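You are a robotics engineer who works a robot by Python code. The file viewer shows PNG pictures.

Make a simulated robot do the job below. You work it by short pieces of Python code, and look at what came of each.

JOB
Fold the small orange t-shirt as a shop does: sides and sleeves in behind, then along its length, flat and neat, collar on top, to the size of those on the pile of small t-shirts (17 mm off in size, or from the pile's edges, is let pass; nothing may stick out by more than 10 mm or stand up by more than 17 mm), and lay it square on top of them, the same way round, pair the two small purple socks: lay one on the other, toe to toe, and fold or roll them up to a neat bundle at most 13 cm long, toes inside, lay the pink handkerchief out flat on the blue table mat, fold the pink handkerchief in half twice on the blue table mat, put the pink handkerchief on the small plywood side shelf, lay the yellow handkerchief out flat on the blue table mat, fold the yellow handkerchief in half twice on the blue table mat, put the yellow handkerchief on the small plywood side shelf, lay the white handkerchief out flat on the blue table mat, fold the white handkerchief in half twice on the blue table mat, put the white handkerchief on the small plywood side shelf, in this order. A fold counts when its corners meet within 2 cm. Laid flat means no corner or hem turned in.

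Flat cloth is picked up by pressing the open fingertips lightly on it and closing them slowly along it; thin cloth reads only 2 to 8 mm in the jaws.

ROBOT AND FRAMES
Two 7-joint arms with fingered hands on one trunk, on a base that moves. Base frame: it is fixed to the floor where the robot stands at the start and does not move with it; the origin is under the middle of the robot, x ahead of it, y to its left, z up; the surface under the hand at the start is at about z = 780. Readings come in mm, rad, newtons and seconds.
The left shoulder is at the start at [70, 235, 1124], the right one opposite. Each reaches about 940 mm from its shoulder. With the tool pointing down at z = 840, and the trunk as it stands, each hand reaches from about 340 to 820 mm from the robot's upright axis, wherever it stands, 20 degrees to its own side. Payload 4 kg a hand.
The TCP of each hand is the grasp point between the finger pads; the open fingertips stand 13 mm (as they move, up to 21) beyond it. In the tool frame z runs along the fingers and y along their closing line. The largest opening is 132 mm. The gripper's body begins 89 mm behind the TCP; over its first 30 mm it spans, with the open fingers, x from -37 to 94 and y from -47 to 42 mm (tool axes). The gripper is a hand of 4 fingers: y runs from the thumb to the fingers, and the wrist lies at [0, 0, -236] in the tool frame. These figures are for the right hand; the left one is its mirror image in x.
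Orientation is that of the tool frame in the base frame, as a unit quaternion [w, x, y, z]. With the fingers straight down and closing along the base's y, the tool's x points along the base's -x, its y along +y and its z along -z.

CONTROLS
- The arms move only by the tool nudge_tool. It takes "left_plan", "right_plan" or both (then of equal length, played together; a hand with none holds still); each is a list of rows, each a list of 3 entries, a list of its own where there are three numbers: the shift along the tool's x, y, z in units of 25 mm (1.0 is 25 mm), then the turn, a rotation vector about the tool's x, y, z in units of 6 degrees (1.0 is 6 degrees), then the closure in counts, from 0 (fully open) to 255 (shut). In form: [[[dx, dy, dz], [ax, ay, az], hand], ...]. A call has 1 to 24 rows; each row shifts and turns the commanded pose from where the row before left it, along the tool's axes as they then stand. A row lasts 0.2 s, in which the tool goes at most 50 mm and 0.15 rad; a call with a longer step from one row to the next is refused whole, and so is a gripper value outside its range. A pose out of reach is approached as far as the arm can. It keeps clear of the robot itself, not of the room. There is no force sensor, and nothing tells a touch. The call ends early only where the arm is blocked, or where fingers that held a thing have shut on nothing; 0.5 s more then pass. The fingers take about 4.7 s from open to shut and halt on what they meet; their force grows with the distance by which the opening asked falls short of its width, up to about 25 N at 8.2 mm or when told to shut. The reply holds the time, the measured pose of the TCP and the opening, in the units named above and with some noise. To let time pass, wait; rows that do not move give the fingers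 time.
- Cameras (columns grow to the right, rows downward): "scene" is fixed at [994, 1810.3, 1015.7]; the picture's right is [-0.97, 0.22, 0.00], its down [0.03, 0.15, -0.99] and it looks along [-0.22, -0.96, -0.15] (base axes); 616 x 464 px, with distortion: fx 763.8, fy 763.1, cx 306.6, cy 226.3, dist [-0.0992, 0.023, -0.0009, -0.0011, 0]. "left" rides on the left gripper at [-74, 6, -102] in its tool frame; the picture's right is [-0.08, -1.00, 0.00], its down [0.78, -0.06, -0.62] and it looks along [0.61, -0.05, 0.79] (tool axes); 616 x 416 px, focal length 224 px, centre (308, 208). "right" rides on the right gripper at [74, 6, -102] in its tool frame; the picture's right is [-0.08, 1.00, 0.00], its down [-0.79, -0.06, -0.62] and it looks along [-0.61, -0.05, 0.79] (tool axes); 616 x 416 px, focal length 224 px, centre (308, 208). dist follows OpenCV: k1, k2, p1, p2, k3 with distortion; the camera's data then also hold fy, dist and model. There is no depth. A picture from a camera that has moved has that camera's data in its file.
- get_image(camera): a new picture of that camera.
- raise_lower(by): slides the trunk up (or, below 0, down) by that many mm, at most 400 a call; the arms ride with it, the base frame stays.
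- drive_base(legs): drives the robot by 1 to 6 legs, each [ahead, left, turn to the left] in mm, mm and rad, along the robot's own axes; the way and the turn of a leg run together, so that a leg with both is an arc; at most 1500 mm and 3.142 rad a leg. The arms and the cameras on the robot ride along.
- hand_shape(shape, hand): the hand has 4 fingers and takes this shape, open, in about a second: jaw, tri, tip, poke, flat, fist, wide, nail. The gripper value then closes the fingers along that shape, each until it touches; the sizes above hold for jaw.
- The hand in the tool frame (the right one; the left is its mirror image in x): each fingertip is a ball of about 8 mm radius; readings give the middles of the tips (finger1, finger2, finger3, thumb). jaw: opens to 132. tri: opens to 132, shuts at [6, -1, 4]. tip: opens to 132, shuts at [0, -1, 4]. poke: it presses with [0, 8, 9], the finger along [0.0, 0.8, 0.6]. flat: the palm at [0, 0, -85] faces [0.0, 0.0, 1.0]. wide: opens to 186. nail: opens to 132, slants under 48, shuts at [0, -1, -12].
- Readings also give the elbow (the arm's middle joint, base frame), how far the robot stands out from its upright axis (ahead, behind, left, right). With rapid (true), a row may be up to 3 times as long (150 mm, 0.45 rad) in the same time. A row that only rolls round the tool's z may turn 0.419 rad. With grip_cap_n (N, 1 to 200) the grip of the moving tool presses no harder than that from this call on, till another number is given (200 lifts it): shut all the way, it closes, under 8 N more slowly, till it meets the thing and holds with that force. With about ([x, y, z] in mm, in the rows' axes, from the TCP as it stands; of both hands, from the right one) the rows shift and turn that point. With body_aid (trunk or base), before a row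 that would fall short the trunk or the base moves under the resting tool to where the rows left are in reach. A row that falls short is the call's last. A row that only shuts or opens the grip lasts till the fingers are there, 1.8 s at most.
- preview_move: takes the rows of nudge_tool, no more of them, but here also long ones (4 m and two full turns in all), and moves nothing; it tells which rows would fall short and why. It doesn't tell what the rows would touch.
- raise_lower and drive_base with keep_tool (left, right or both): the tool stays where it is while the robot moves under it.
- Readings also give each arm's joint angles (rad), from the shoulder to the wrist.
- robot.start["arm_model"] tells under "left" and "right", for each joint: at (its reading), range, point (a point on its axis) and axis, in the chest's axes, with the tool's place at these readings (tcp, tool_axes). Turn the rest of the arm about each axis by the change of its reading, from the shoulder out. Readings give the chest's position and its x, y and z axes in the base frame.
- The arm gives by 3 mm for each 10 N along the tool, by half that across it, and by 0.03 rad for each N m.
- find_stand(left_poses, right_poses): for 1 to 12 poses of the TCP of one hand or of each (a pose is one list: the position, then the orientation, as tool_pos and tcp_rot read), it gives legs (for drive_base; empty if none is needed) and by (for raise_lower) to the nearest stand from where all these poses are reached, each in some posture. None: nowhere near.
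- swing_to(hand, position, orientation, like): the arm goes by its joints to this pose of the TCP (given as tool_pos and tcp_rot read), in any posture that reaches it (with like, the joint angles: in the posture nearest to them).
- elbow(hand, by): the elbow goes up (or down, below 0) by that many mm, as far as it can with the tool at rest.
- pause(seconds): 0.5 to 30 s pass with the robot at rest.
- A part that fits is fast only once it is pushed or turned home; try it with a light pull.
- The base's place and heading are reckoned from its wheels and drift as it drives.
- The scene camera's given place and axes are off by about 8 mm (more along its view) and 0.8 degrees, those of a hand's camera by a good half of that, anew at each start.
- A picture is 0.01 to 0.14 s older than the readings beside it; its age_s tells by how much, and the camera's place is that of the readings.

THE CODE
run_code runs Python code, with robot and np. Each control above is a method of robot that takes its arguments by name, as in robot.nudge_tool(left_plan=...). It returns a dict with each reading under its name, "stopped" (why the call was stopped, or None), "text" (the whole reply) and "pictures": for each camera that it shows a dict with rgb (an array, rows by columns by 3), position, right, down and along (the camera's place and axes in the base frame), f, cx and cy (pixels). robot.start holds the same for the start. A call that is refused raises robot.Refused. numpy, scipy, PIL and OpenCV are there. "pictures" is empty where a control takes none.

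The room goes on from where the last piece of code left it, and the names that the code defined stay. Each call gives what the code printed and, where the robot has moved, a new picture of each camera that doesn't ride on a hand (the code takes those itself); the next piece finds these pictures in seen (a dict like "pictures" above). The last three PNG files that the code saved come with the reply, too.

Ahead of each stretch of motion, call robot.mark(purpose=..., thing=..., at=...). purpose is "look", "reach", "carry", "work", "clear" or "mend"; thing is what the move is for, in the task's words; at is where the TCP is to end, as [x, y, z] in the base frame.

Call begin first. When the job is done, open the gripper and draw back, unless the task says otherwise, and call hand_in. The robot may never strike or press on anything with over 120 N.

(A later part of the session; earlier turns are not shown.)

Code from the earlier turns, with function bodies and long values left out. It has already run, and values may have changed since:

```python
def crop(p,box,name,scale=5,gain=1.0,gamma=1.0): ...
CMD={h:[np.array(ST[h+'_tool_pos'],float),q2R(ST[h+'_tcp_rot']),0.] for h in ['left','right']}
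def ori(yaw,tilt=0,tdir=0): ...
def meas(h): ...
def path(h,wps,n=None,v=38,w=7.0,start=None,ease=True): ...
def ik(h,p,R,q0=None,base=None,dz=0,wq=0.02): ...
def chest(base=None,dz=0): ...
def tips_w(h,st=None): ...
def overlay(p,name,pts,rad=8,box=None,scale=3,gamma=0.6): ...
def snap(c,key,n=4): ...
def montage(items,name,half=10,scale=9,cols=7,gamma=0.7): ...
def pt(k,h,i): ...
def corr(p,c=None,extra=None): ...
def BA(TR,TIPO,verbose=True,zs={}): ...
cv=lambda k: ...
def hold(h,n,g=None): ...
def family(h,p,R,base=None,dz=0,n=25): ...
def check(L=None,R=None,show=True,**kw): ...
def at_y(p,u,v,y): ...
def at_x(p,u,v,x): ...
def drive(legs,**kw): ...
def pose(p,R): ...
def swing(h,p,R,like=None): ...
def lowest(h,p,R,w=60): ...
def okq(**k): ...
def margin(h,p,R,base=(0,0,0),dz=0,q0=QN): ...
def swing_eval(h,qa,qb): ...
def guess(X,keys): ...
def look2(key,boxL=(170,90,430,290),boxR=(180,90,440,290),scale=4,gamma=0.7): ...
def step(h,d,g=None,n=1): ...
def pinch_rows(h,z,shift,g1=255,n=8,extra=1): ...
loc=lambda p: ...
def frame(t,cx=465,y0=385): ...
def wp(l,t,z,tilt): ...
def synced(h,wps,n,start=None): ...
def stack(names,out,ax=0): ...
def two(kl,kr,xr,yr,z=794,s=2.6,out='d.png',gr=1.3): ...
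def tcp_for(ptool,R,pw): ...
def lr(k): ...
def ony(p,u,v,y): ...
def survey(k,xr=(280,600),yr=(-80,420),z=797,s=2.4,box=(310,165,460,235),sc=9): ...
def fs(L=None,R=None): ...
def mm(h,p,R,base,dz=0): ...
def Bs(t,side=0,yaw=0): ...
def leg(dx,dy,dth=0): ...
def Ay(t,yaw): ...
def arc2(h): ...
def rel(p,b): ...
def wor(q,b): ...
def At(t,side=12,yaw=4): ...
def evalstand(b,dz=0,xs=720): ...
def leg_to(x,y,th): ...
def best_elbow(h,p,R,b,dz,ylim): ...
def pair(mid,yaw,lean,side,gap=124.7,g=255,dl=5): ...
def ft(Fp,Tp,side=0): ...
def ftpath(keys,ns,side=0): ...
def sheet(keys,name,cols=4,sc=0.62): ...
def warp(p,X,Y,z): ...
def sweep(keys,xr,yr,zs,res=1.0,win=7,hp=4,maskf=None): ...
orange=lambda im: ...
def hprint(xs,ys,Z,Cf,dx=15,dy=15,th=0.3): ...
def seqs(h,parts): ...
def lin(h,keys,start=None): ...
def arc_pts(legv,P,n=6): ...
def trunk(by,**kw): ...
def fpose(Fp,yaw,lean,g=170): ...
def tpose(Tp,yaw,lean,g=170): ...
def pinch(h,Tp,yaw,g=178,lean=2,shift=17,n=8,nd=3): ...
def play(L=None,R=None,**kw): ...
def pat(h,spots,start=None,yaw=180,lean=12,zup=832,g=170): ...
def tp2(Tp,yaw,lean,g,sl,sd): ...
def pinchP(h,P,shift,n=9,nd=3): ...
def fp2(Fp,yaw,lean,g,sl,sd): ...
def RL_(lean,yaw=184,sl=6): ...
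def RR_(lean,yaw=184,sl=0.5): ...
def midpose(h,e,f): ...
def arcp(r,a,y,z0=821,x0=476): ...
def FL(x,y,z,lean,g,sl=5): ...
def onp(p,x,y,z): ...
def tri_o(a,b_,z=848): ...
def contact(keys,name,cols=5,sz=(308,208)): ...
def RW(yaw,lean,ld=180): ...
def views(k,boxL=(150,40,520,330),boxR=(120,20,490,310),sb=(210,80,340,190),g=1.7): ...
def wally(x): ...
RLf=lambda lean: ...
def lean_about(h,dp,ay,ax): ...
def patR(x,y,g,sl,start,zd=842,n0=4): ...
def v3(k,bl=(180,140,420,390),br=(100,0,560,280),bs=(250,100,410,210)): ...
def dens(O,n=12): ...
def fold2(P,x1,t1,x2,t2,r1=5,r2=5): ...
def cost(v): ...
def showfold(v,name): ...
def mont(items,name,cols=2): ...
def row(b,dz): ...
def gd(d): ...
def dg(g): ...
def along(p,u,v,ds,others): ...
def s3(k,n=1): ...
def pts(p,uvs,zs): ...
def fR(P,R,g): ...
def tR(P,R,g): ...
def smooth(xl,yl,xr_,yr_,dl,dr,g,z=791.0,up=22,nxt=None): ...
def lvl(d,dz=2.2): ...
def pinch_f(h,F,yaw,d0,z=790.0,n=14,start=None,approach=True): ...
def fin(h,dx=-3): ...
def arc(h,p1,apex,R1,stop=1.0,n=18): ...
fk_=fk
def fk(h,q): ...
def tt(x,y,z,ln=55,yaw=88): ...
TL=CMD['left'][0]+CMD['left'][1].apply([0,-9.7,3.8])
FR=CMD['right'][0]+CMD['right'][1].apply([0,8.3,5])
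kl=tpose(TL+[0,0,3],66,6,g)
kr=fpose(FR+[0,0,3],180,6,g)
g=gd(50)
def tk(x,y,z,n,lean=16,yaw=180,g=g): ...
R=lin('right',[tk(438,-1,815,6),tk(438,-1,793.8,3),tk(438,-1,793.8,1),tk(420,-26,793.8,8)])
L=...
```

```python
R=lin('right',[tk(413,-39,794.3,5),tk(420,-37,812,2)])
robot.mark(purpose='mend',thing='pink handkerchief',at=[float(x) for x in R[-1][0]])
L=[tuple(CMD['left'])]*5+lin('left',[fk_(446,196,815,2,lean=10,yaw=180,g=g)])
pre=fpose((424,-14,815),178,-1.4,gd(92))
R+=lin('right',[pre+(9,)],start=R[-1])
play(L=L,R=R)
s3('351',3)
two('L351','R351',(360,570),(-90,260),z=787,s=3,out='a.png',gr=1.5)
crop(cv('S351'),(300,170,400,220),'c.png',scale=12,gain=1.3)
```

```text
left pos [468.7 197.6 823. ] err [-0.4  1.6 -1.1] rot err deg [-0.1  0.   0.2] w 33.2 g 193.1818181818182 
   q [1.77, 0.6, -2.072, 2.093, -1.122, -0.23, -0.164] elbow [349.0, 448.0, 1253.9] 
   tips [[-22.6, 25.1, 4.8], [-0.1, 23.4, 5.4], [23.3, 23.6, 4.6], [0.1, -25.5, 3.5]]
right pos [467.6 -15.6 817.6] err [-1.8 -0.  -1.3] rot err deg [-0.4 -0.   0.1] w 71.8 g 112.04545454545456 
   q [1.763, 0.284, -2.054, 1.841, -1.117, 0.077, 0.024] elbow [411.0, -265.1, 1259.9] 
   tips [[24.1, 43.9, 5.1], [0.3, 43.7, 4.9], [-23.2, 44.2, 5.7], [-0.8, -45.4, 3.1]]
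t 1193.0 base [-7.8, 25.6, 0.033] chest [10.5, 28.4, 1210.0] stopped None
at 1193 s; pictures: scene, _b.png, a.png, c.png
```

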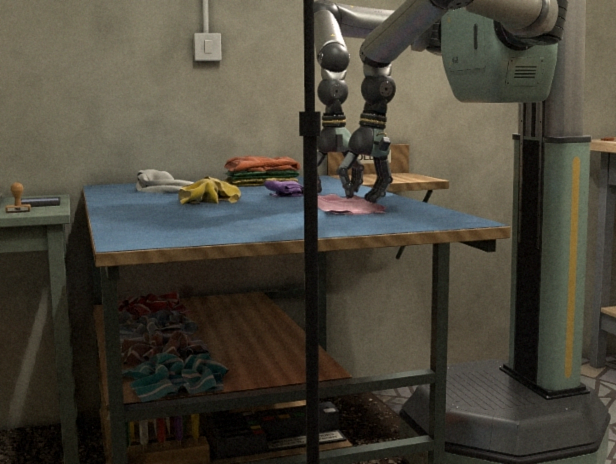

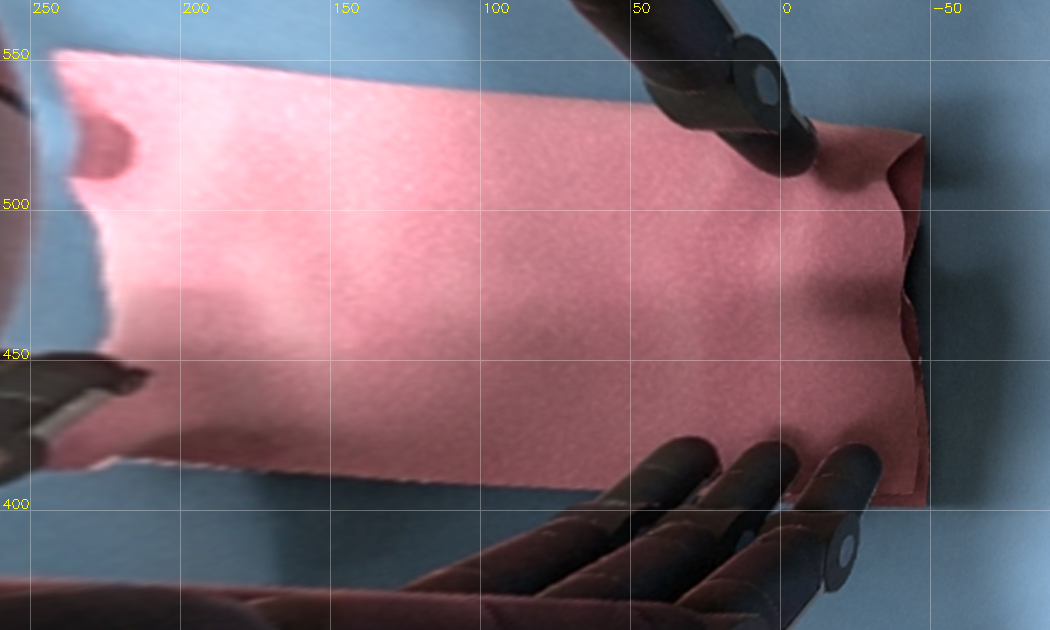

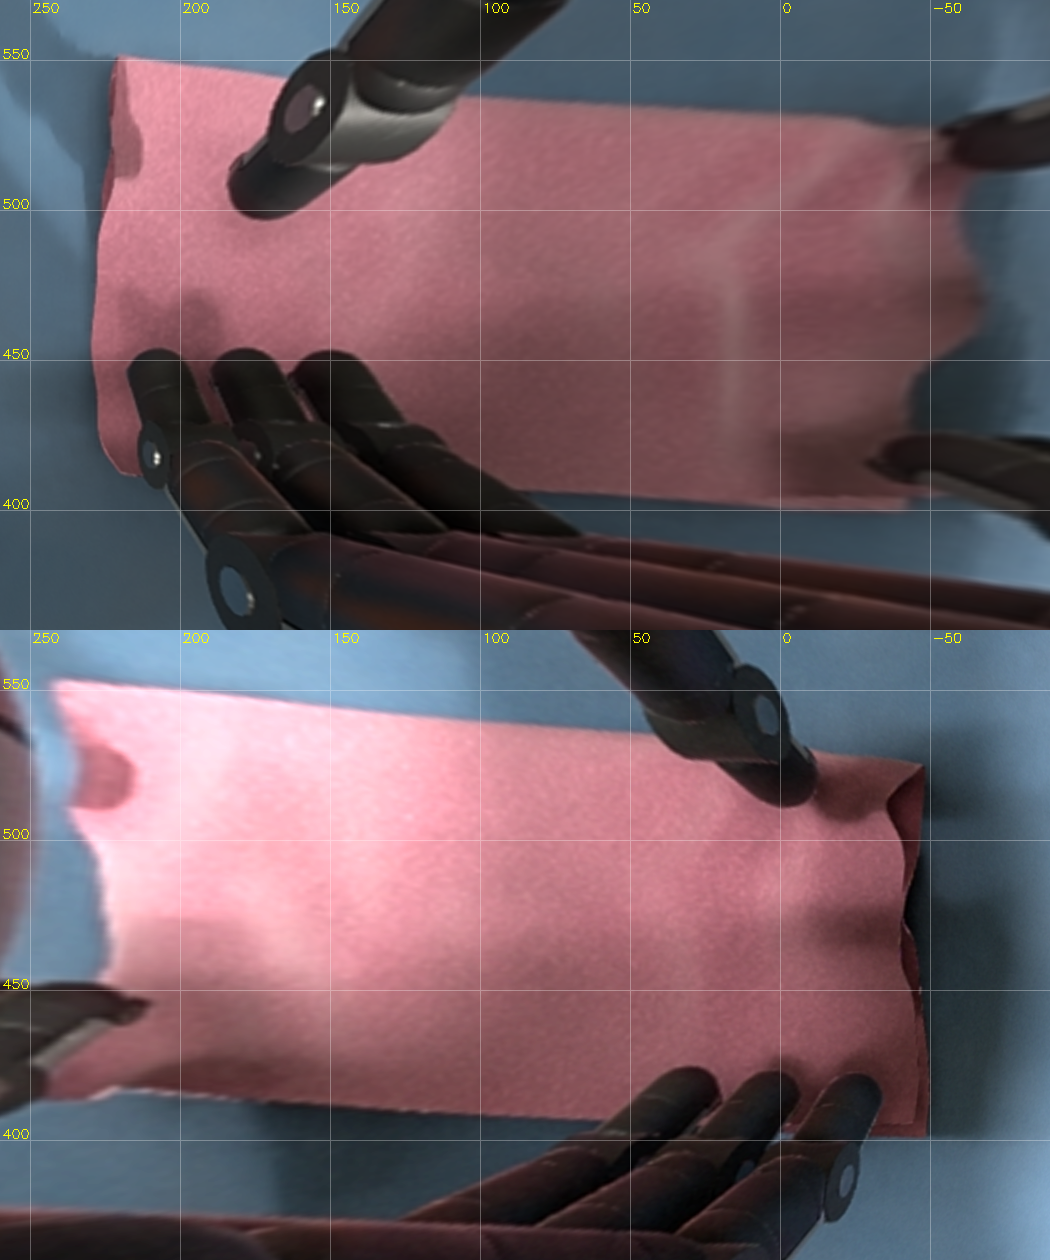

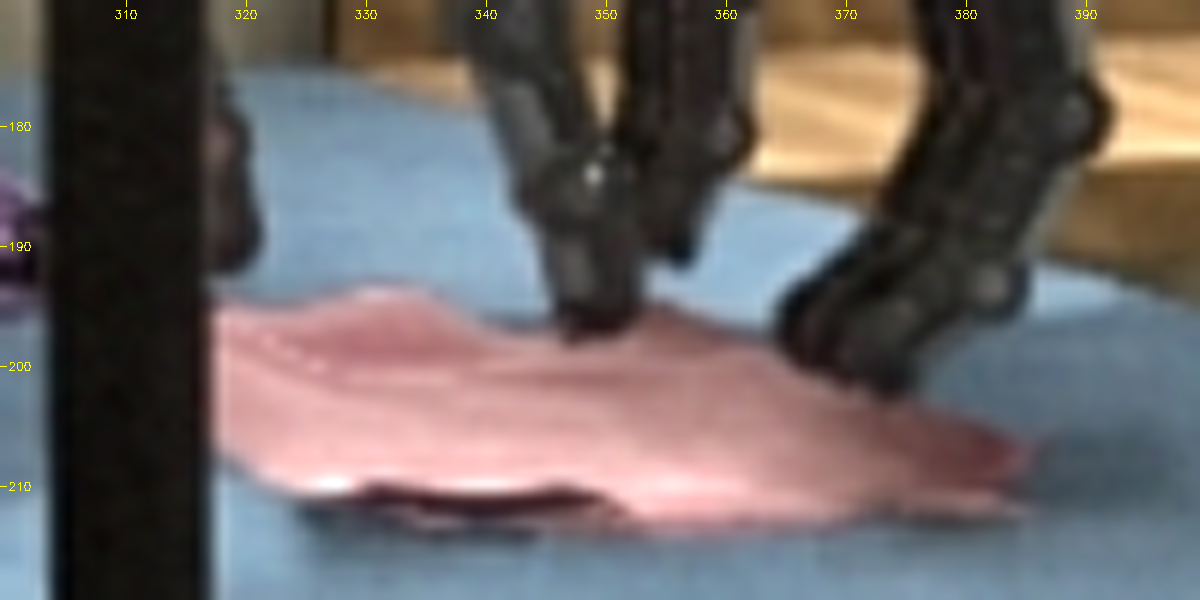

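```python
def fq(x,y,z,d,n,yaw=178): return fpose((x,y,z),yaw,lvl(d,1.5),gd(d))+(n,)
R=lin('right',[fq(420,-17,798,93,2),fq(420,-17,791.8,93,2),fq(420,-17,791.8,93,1),fq(420,-17,791.8,104,4),fq(420,-17,815,104,3)])
pre=fpose((457,-3,830),88,-2,gd(57))
R+=path('right',[((470,-22,845),ori(135),gd(57)),pre],n=15,start=R[-1])
L=[tuple(CMD['left'])]*8+path('left',[((470,290,880),ori(180,6,270),gd(60)),((480,390,930),ori(180,16,270),gd(60))],n=14)
robot.mark(purpose='work',thing='pink handkerchief',at=[float(x) for x in pre[0]])
play(L=L,R=R)
robot.pause(seconds=0.6)
s3('352',3)
two('L352','R352',(360,570),(-90,260),z=787,s=3,out='a.png',gr=1.5)
crop(cv('S352'),(300,170,400,220),'c.png',scale=12,gain=1.3)
```

```text
left pos [479.6 391.2 929. ] err [-0.4  1.2 -1. ] rot err deg [-0.   0.1 -0. ] w 42.7 g 173.86363636363637 
   q [2.046, 1.164, -2.094, 1.833, -1.267, 0.374, -0.932] elbow [196.1, 577.8, 1269.0] 
   tips [[-22.8, 30.1, 5.5], [-0.4, 28.6, 4.8], [23.0, 29.1, 5.1], [-0.2, -29.6, 2.2]]
right pos [454.2 -30.1 832.7] err [-1.8  0.8 -1.3] rot err deg [-0.1 -0.1  0.1] w 39.2 g 179.6590909090909 
   q [1.667, 0.426, -1.88, 1.951, -1.253, -0.033, 1.578] elbow [402.9, -311.0, 1231.0] 
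   tips [[22.6, 27.0, 4.8], [-0.5, 27.7, 5.5], [-22.7, 27.2, 5.2], [-0.3, -29.7, 3.2]]
t 1199.6 base [-7.8, 25.6, 0.033] chest [9.9, 28.9, 1210.2] stopped None
at 1200 s; pictures: scene, _b.png, a.png, c.png
```

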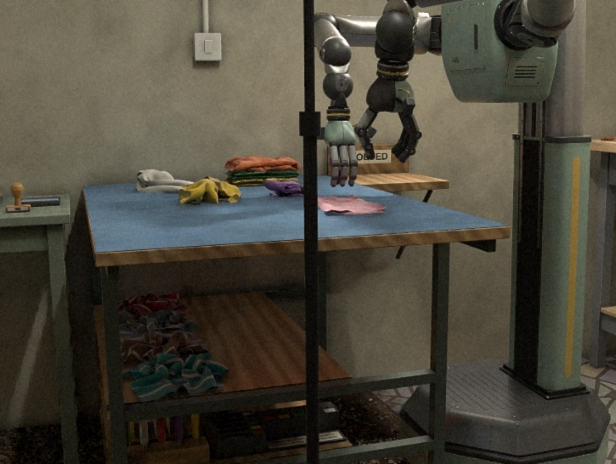

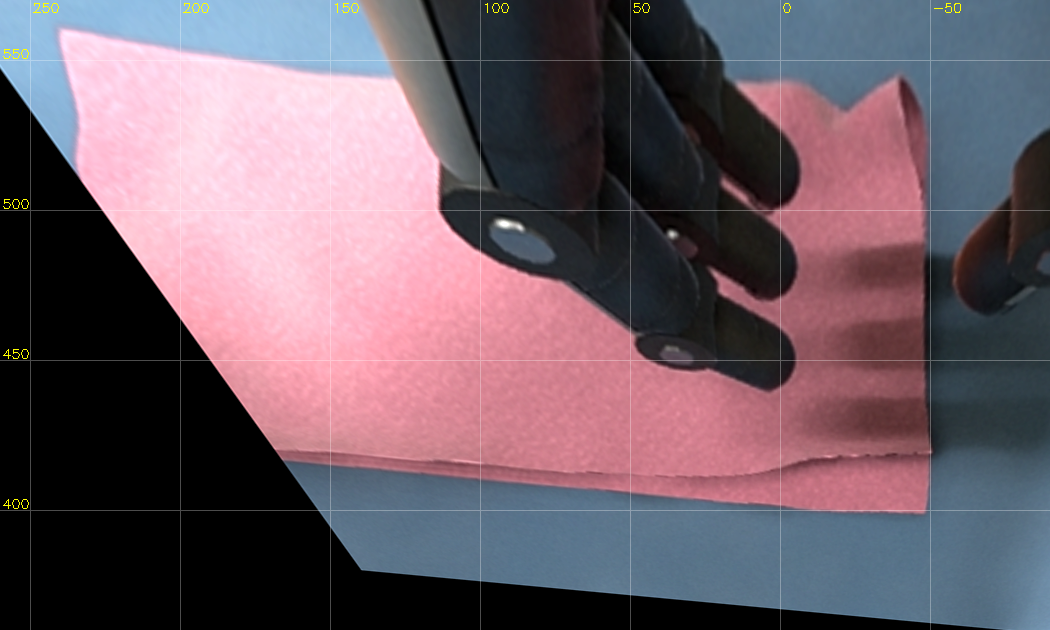

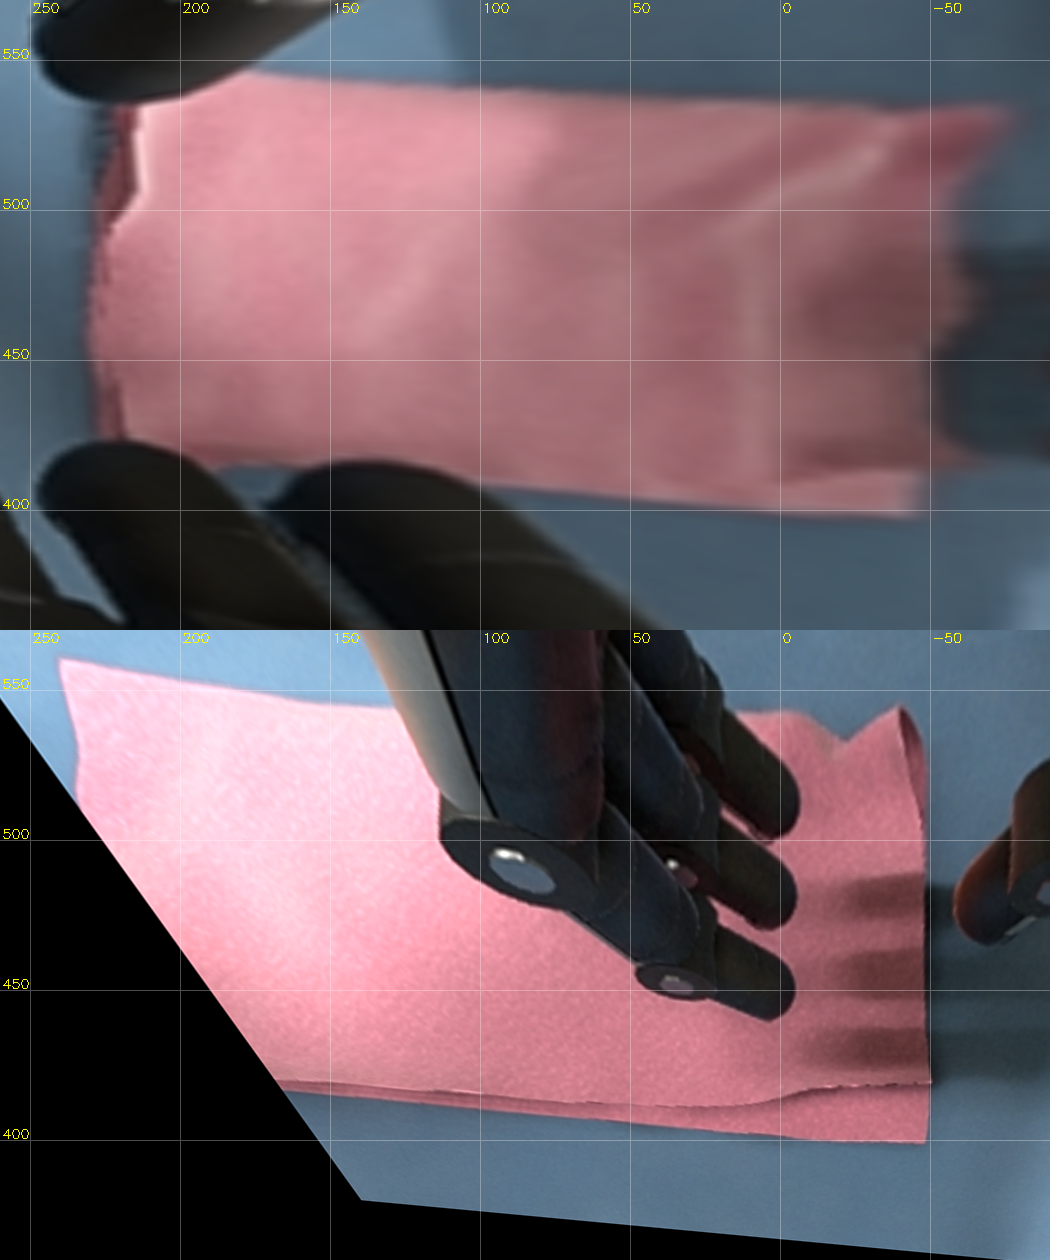

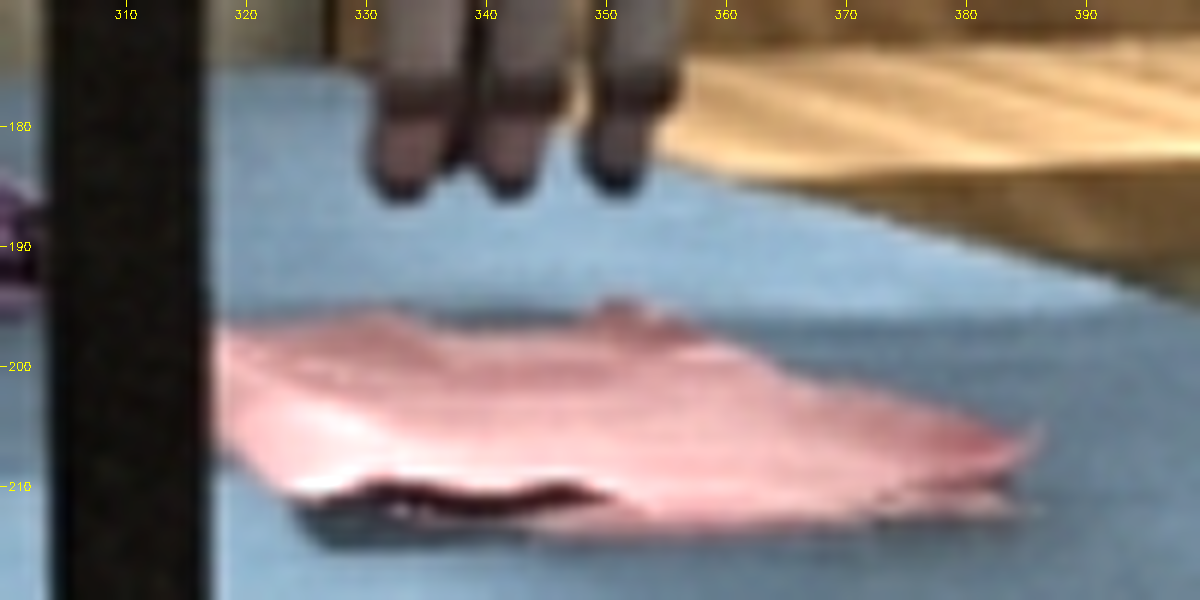

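```python
gq=gd(57)
R=lin('right',[fk_(448,-27,806,3,lean=5,yaw=88,g=gq),fk_(448,-27,794.3,2,lean=5,yaw=88,g=gq),fk_(448,-27,794.3,1,lean=5,yaw=88,g=gq),fk_(432,-26,794.3,5,lean=5,yaw=88,g=gq),
   fk_(433,-25,806,2,lean=5,yaw=88,g=gq),fk_(456,-4,812,3,lean=-2,yaw=88,g=gq)])
robot.mark(purpose='mend',thing='pink handkerchief',at=[float(x) for x in R[-1][0]])
play(R=R)
s3('353',3)
two('L353','R353',(360,570),(-90,260),z=787,s=3,out='a.png',gr=1.5)
crop(cv('S353'),(300,170,400,220),'c.png',scale=12,gain=1.3)
```

```text
right pos [453.5 -31.9 814.9] err [-1.5  0.  -1.1] rot err deg [-0.3  0.   0.2] w 39.5 g 179.6590909090909 
   q [1.679, 0.407, -1.957, 1.939, -1.183, -0.04, 1.573] elbow [404.9, -305.0, 1232.9] 
   tips [[23.0, 27.3, 5.3], [-0.4, 27.9, 5.1], [-22.7, 27.2, 5.2], [-0.3, -29.7, 3.2]]
t 1204.0 base [-7.8, 25.6, 0.033] chest [9.9, 29.0, 1209.9] stopped None
at 1204 s; pictures: scene, _b.png, a.png, c.png
```

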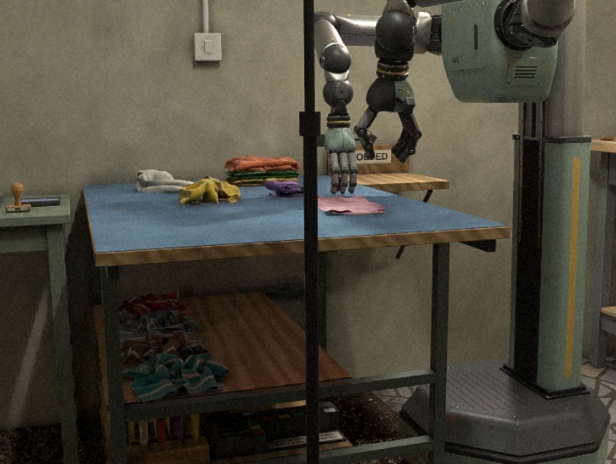

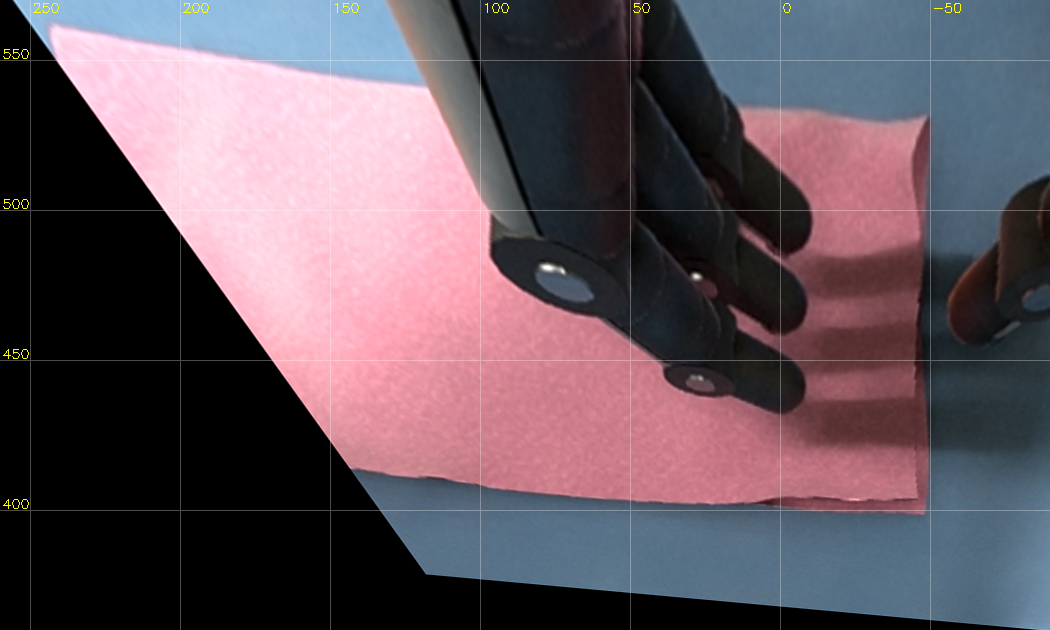

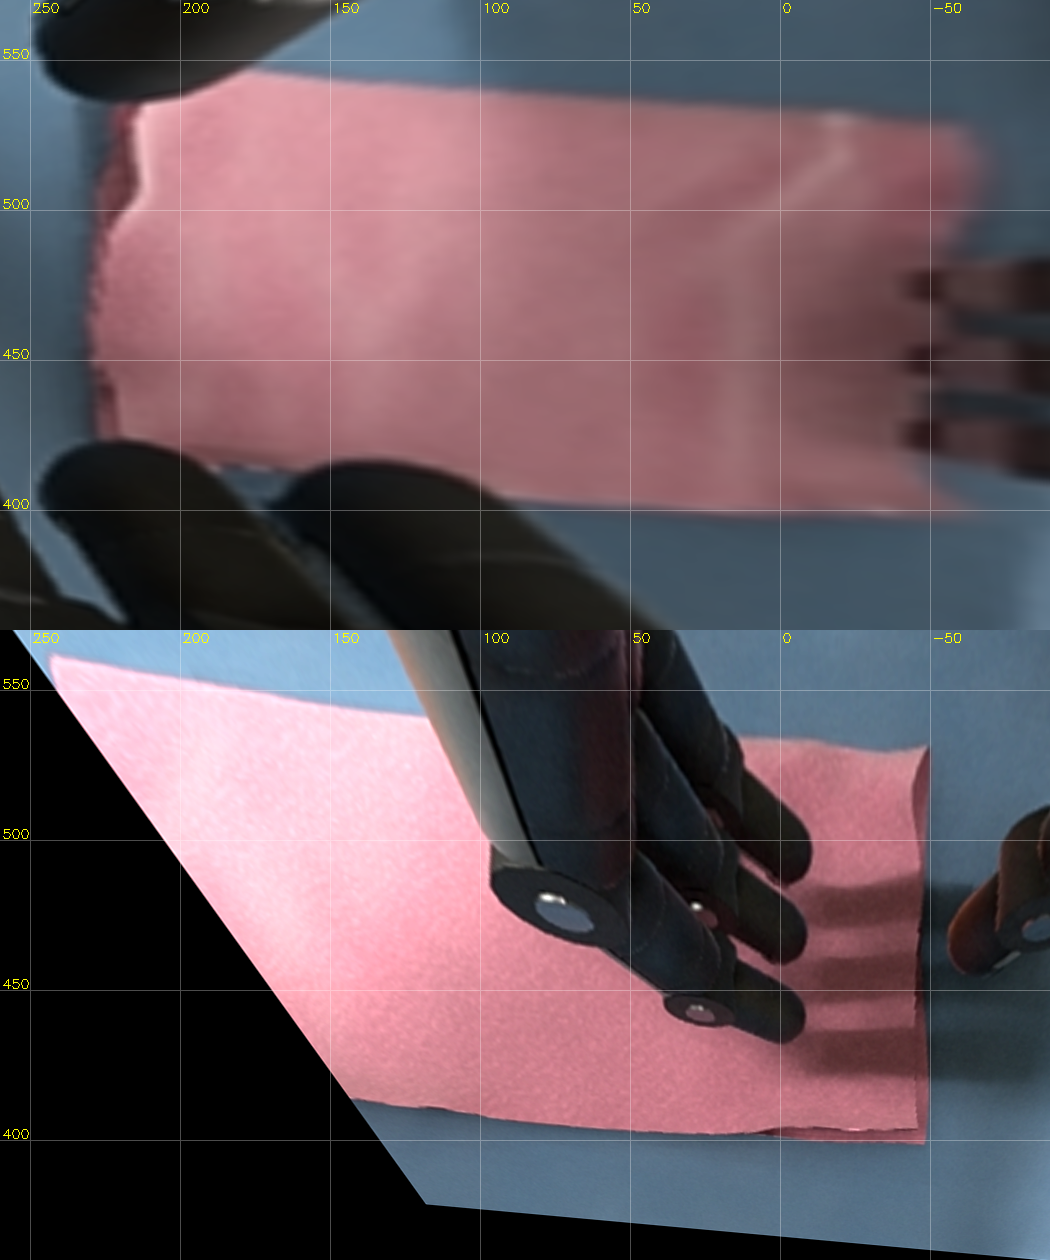

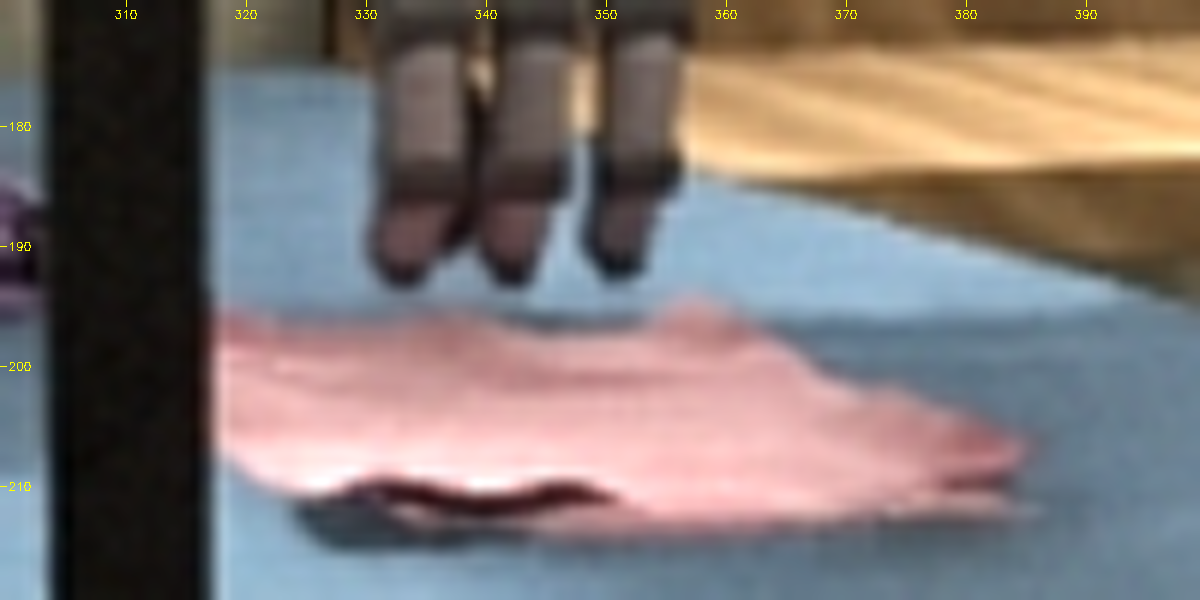

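```python
R=pinch_f('right',(453,-6),88,55,z=791.2,n=12)
R=R[:13]; k=(R[-1][0]+[0.2,5.5,1.5],R[-1][1],255)
R+=lin('right',[k+(3,),k+(3,),(k[0]+[0,14,30],ori(88),255,4)],start=R[-1])
robot.mark(purpose='work',thing='pink handkerchief',at=[float(x) for x in R[-1][0]])
play(R=R,grip_cap_n=8)
s3('354',2)
crop(cv('R354'),(190,20,490,300),'a.png',scale=3,gain=1.5)
crop(cv('S354'),(300,170,400,220),'c.png',scale=12,gain=1.3)
```

```text
['stopped in row 23 (right hand): the held thing left the tool; the commanded pose is now the measured one']
STOPPED stopped in row 23 (right hand): the held thing left the tool; the commanded pose is now the measured one
right pos [450.6  -1.3 825. ] err [-2.1 -0.  -1.6] rot err deg [ 0.1 -0.  -0.1] w 0.3 g 255.0 
   q [1.688, 0.3, -1.929, 1.892, -1.227, -0.009, 1.642] elbow [412.9, -268.9, 1238.3] 
   tips [[23.3, 8.0, 5.4], [0.4, 7.6, 4.9], [-23.4, 8.5, 5.0], [-0.3, -7.6, 2.7]]
t 1209.3 base [-7.8, 25.6, 0.033] chest [9.8, 28.9, 1210.7] stopped stopped in row 23 (right hand): the held thing left the tool; the commanded pose is now the measured one
Traceback (most recent call last):
  File "code473", line 5, in <module>
    play(R=R,grip_cap_n=8)
    ~~~~^^^^^^^^^^^^^^^^^^
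  File "code184", line 12, in play
    return _play0(L=O.get('left'),R=O.get('right'),**kw)
  File "code12", line 24, in play
    print('STOPPED',r['stopped']); status(seqs.keys()); sync(seqs.keys()); raise RuntimeError('stopped')
                                                                           ^^^^^^^^^^^^^^^^^^^^^^^^^^^^^
RuntimeError: stopped
at 1209 s; pictures: scene
```

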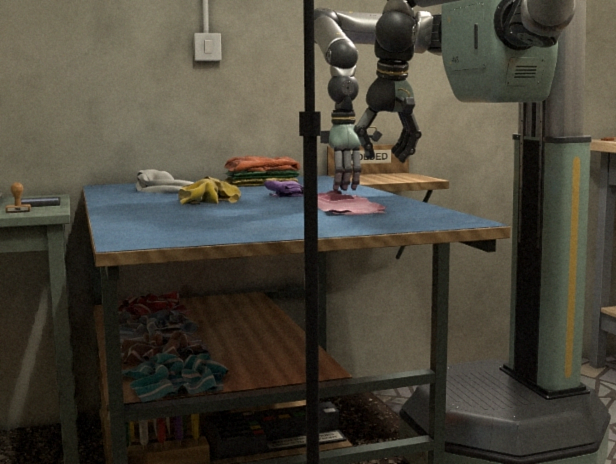

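```python
s3('354',3)
two('L354','R354',(360,570),(-90,260),z=787,s=3,out='a.png',gr=1.5)
crop(cv('R354'),(190,20,490,300),'b.png',scale=3,gain=1.5)
crop(cv('S354'),(300,170,400,220),'c.png',scale=12,gain=1.3)
```

```text
at 1209 s; pictures: a.png, b.png, c.png
```

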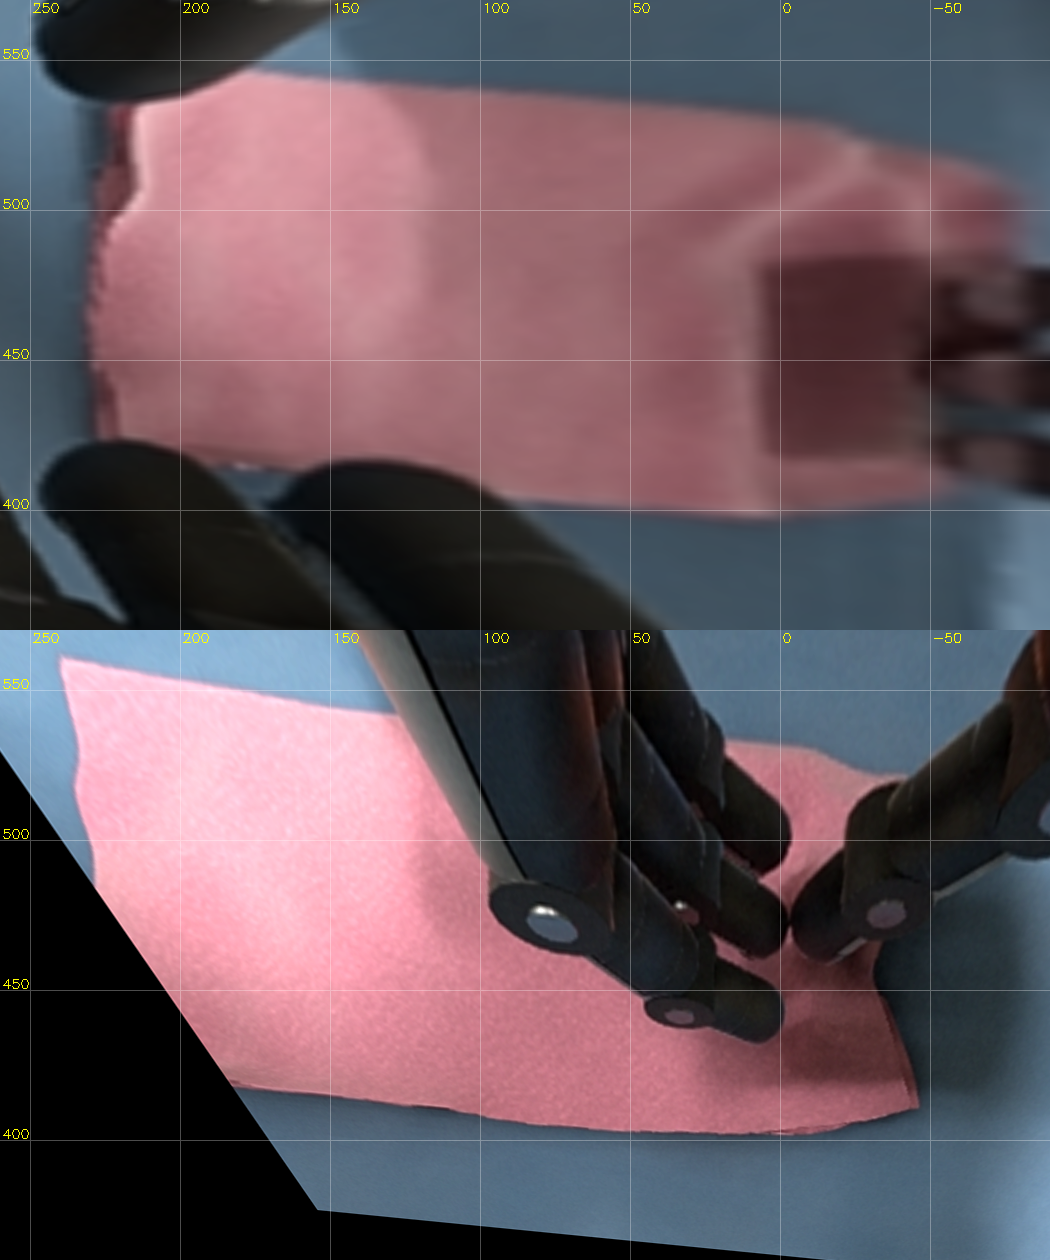

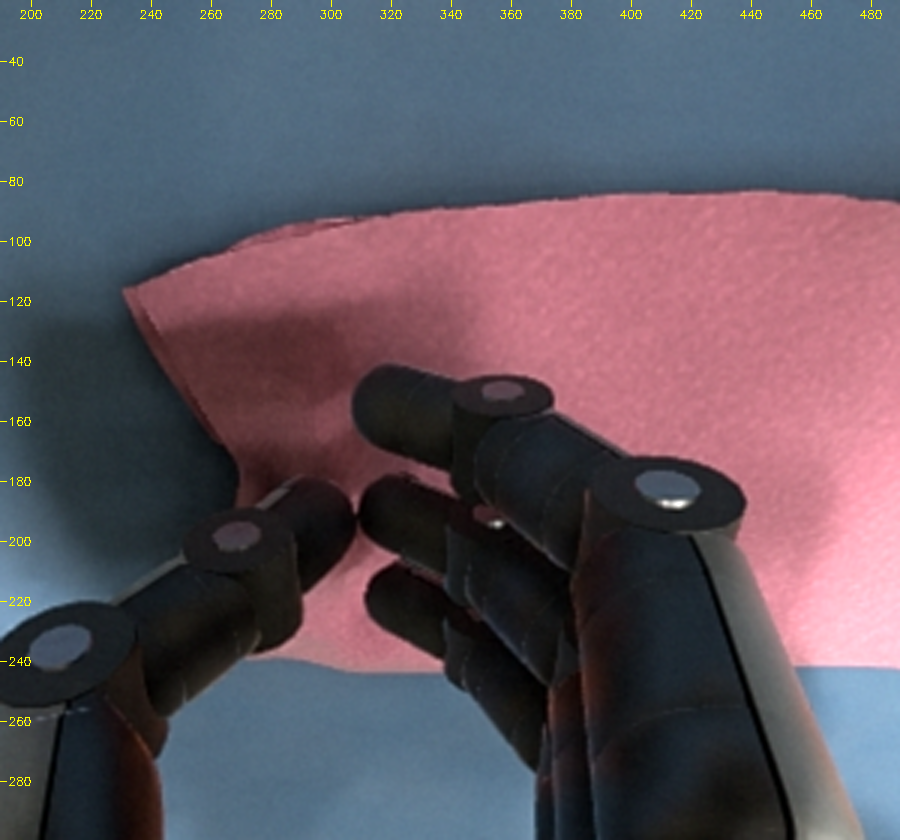

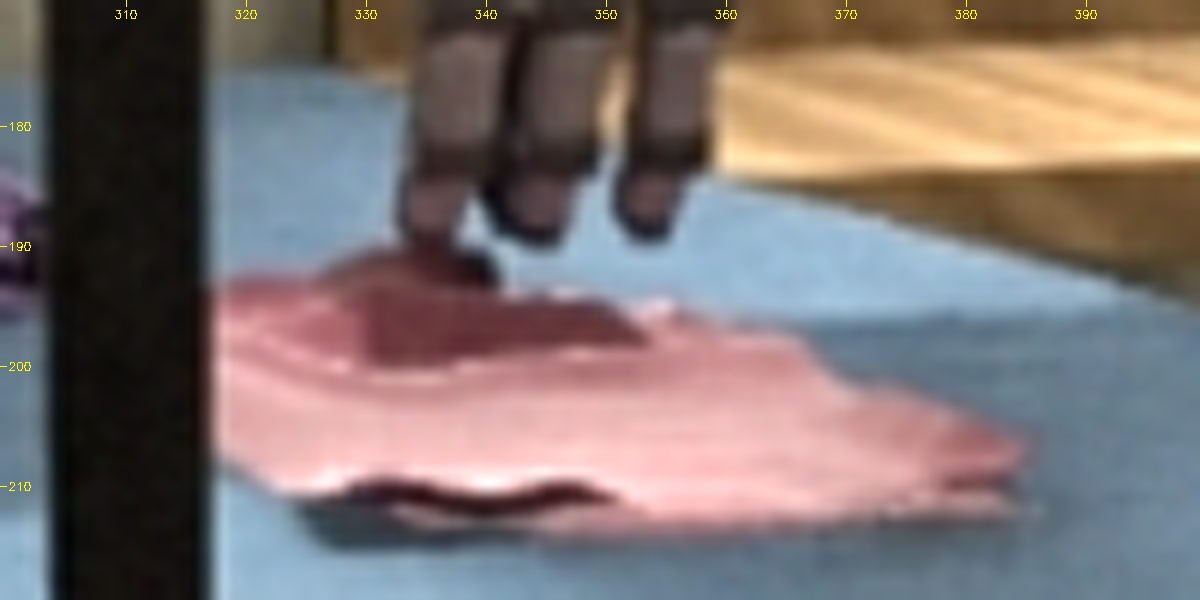

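```python
R=lin('right',[fk_(453,5,818,6,lean=-2,yaw=88,g=gd(52))])
R+=pinch_f('right',(453,5),88,52,z=790.5,n=12,start=R[-1])
robot.mark(purpose='mend',thing='pink handkerchief',at=[float(x) for x in R[-1][0]])
play(R=R,grip_cap_n=12)
print(tips_w('right'))
s3('355',2)
crop(cv('R355'),(190,20,490,300),'a.png',scale=3,gain=1.5)
crop(cv('S355'),(300,170,400,220),'c.png',scale=12,gain=1.3)
```

```text
right pos [453.3  -4.6 795.9] err [ 0.6 -0.9  1.1] rot err deg [ 0.2 -0.2  0. ] w 7.0 g 255.0 
   q [1.613, 0.379, -1.943, 1.892, -1.131, -0.086, 1.553] elbow [408.0, -296.2, 1211.8] 
   tips [[22.2, 6.8, 3.8], [-0.2, 11.2, 3.8], [-23.1, 6.6, 2.8], [0.1, -7.8, 0.8]]
t 1215.1 base [-7.8, 25.6, 0.033] chest [9.3, 29.0, 1210.7] stopped None
[[431.4   3.3 792.7]
 [453.9   6.9 793.1]
 [476.6   1.4 793.7]
 [452.9 -12.3 794.4]]
at 1215 s; pictures: scene, a.png, c.png
```

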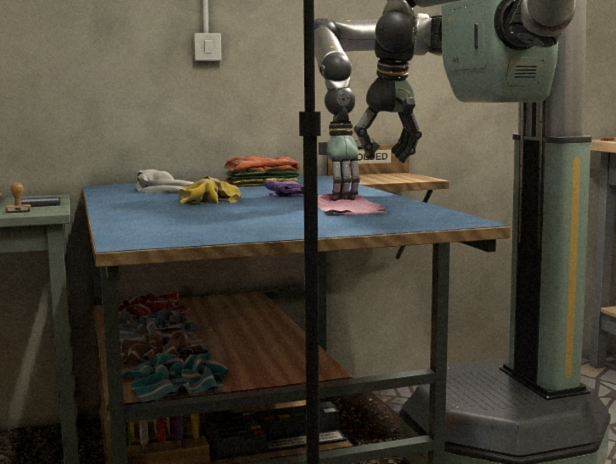

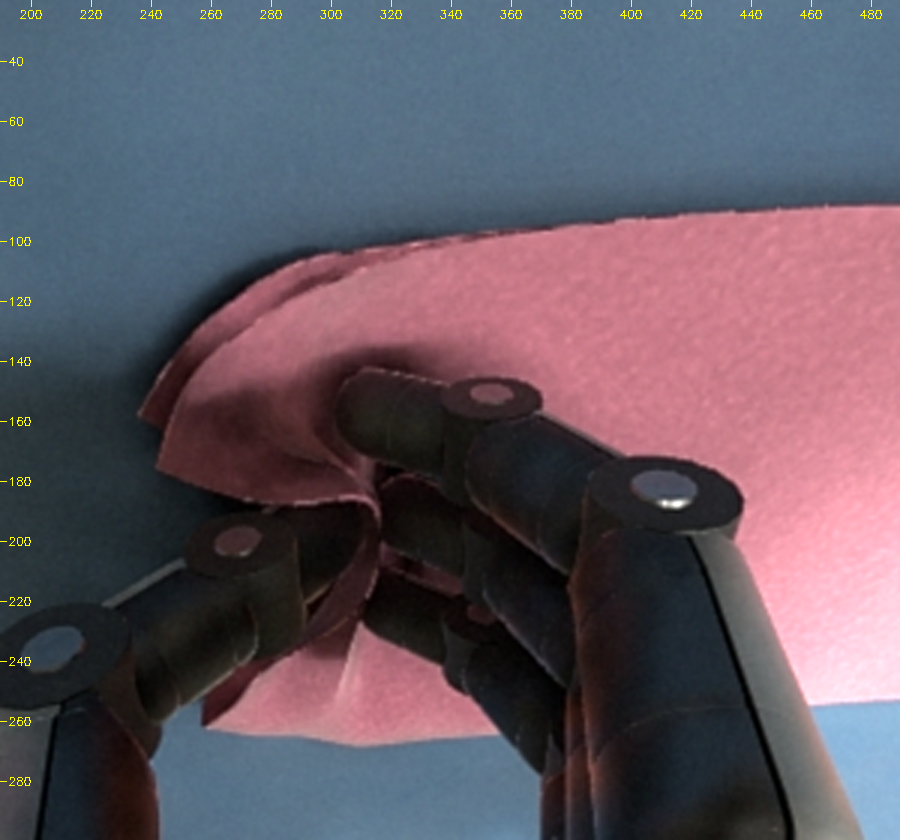

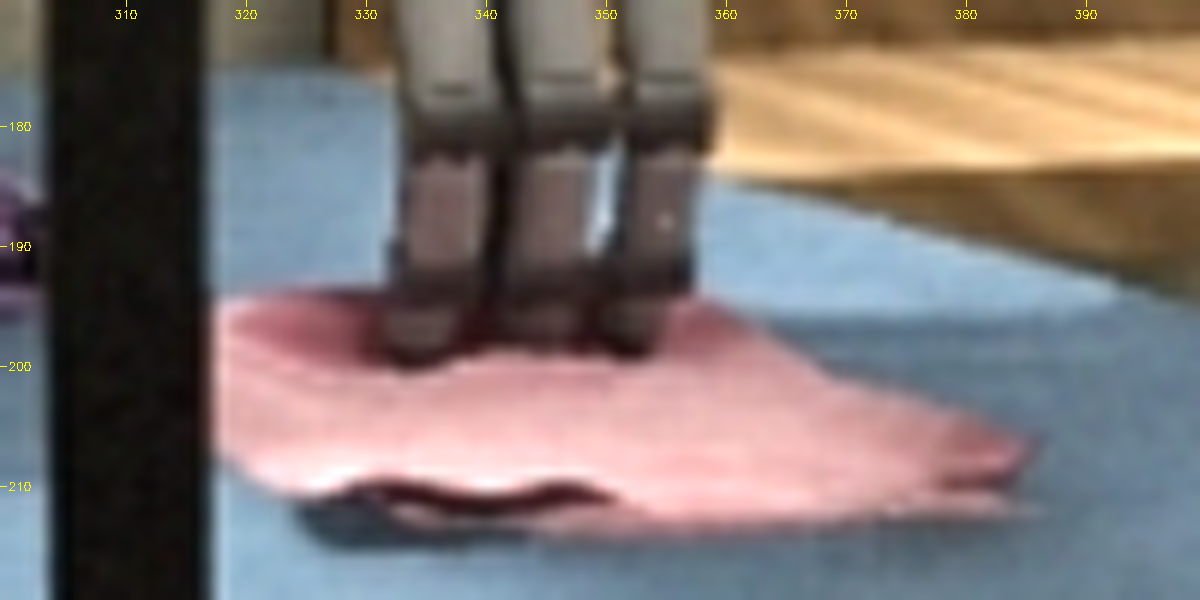

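```python
p,R_,_=CMD['right']
a=(p+[1,12,30],ori(88),255)
R=lin('right',[a+(4,)])
CMD_save=CMD['right']; CMD['right']=a
R+=arc('right',(470,188,820),886,ori(86),n=20)
CMD['right']=CMD_save
robot.mark(purpose='work',thing='pink handkerchief',at=[470,188,820])
play(R=R)
s3('356',2)
two('L356','R356',(370,580),(30,280),z=789,s=3,out='a.png',gr=1.5)
crop(cv('R356'),(130,20,490,300),'b.png',scale=3,gain=1.5)
crop(cv('S356'),(300,170,400,220),'c.png',scale=12,gain=1.3)
```

```text
right pos [470.7 187.6 820.7] err [ 0.7 -0.4  0.7] rot err deg [0.  0.  0.2] w 4.5 g 255 
   q [1.7, -0.264, -1.988, 1.3, -1.162, 0.223, 1.688] elbow [393.9, -76.9, 1238.9] 
   tips [[23.4, 3.6, 2.0], [0.1, 12.5, 4.5], [-23.0, 6.4, 3.1], [0.0, -6.1, 0.6]]
t 1220.9 base [-7.8, 25.6, 0.033] chest [9.7, 30.3, 1210.1] stopped None
at 1221 s; pictures: scene, a.png, b.png, c.png
```

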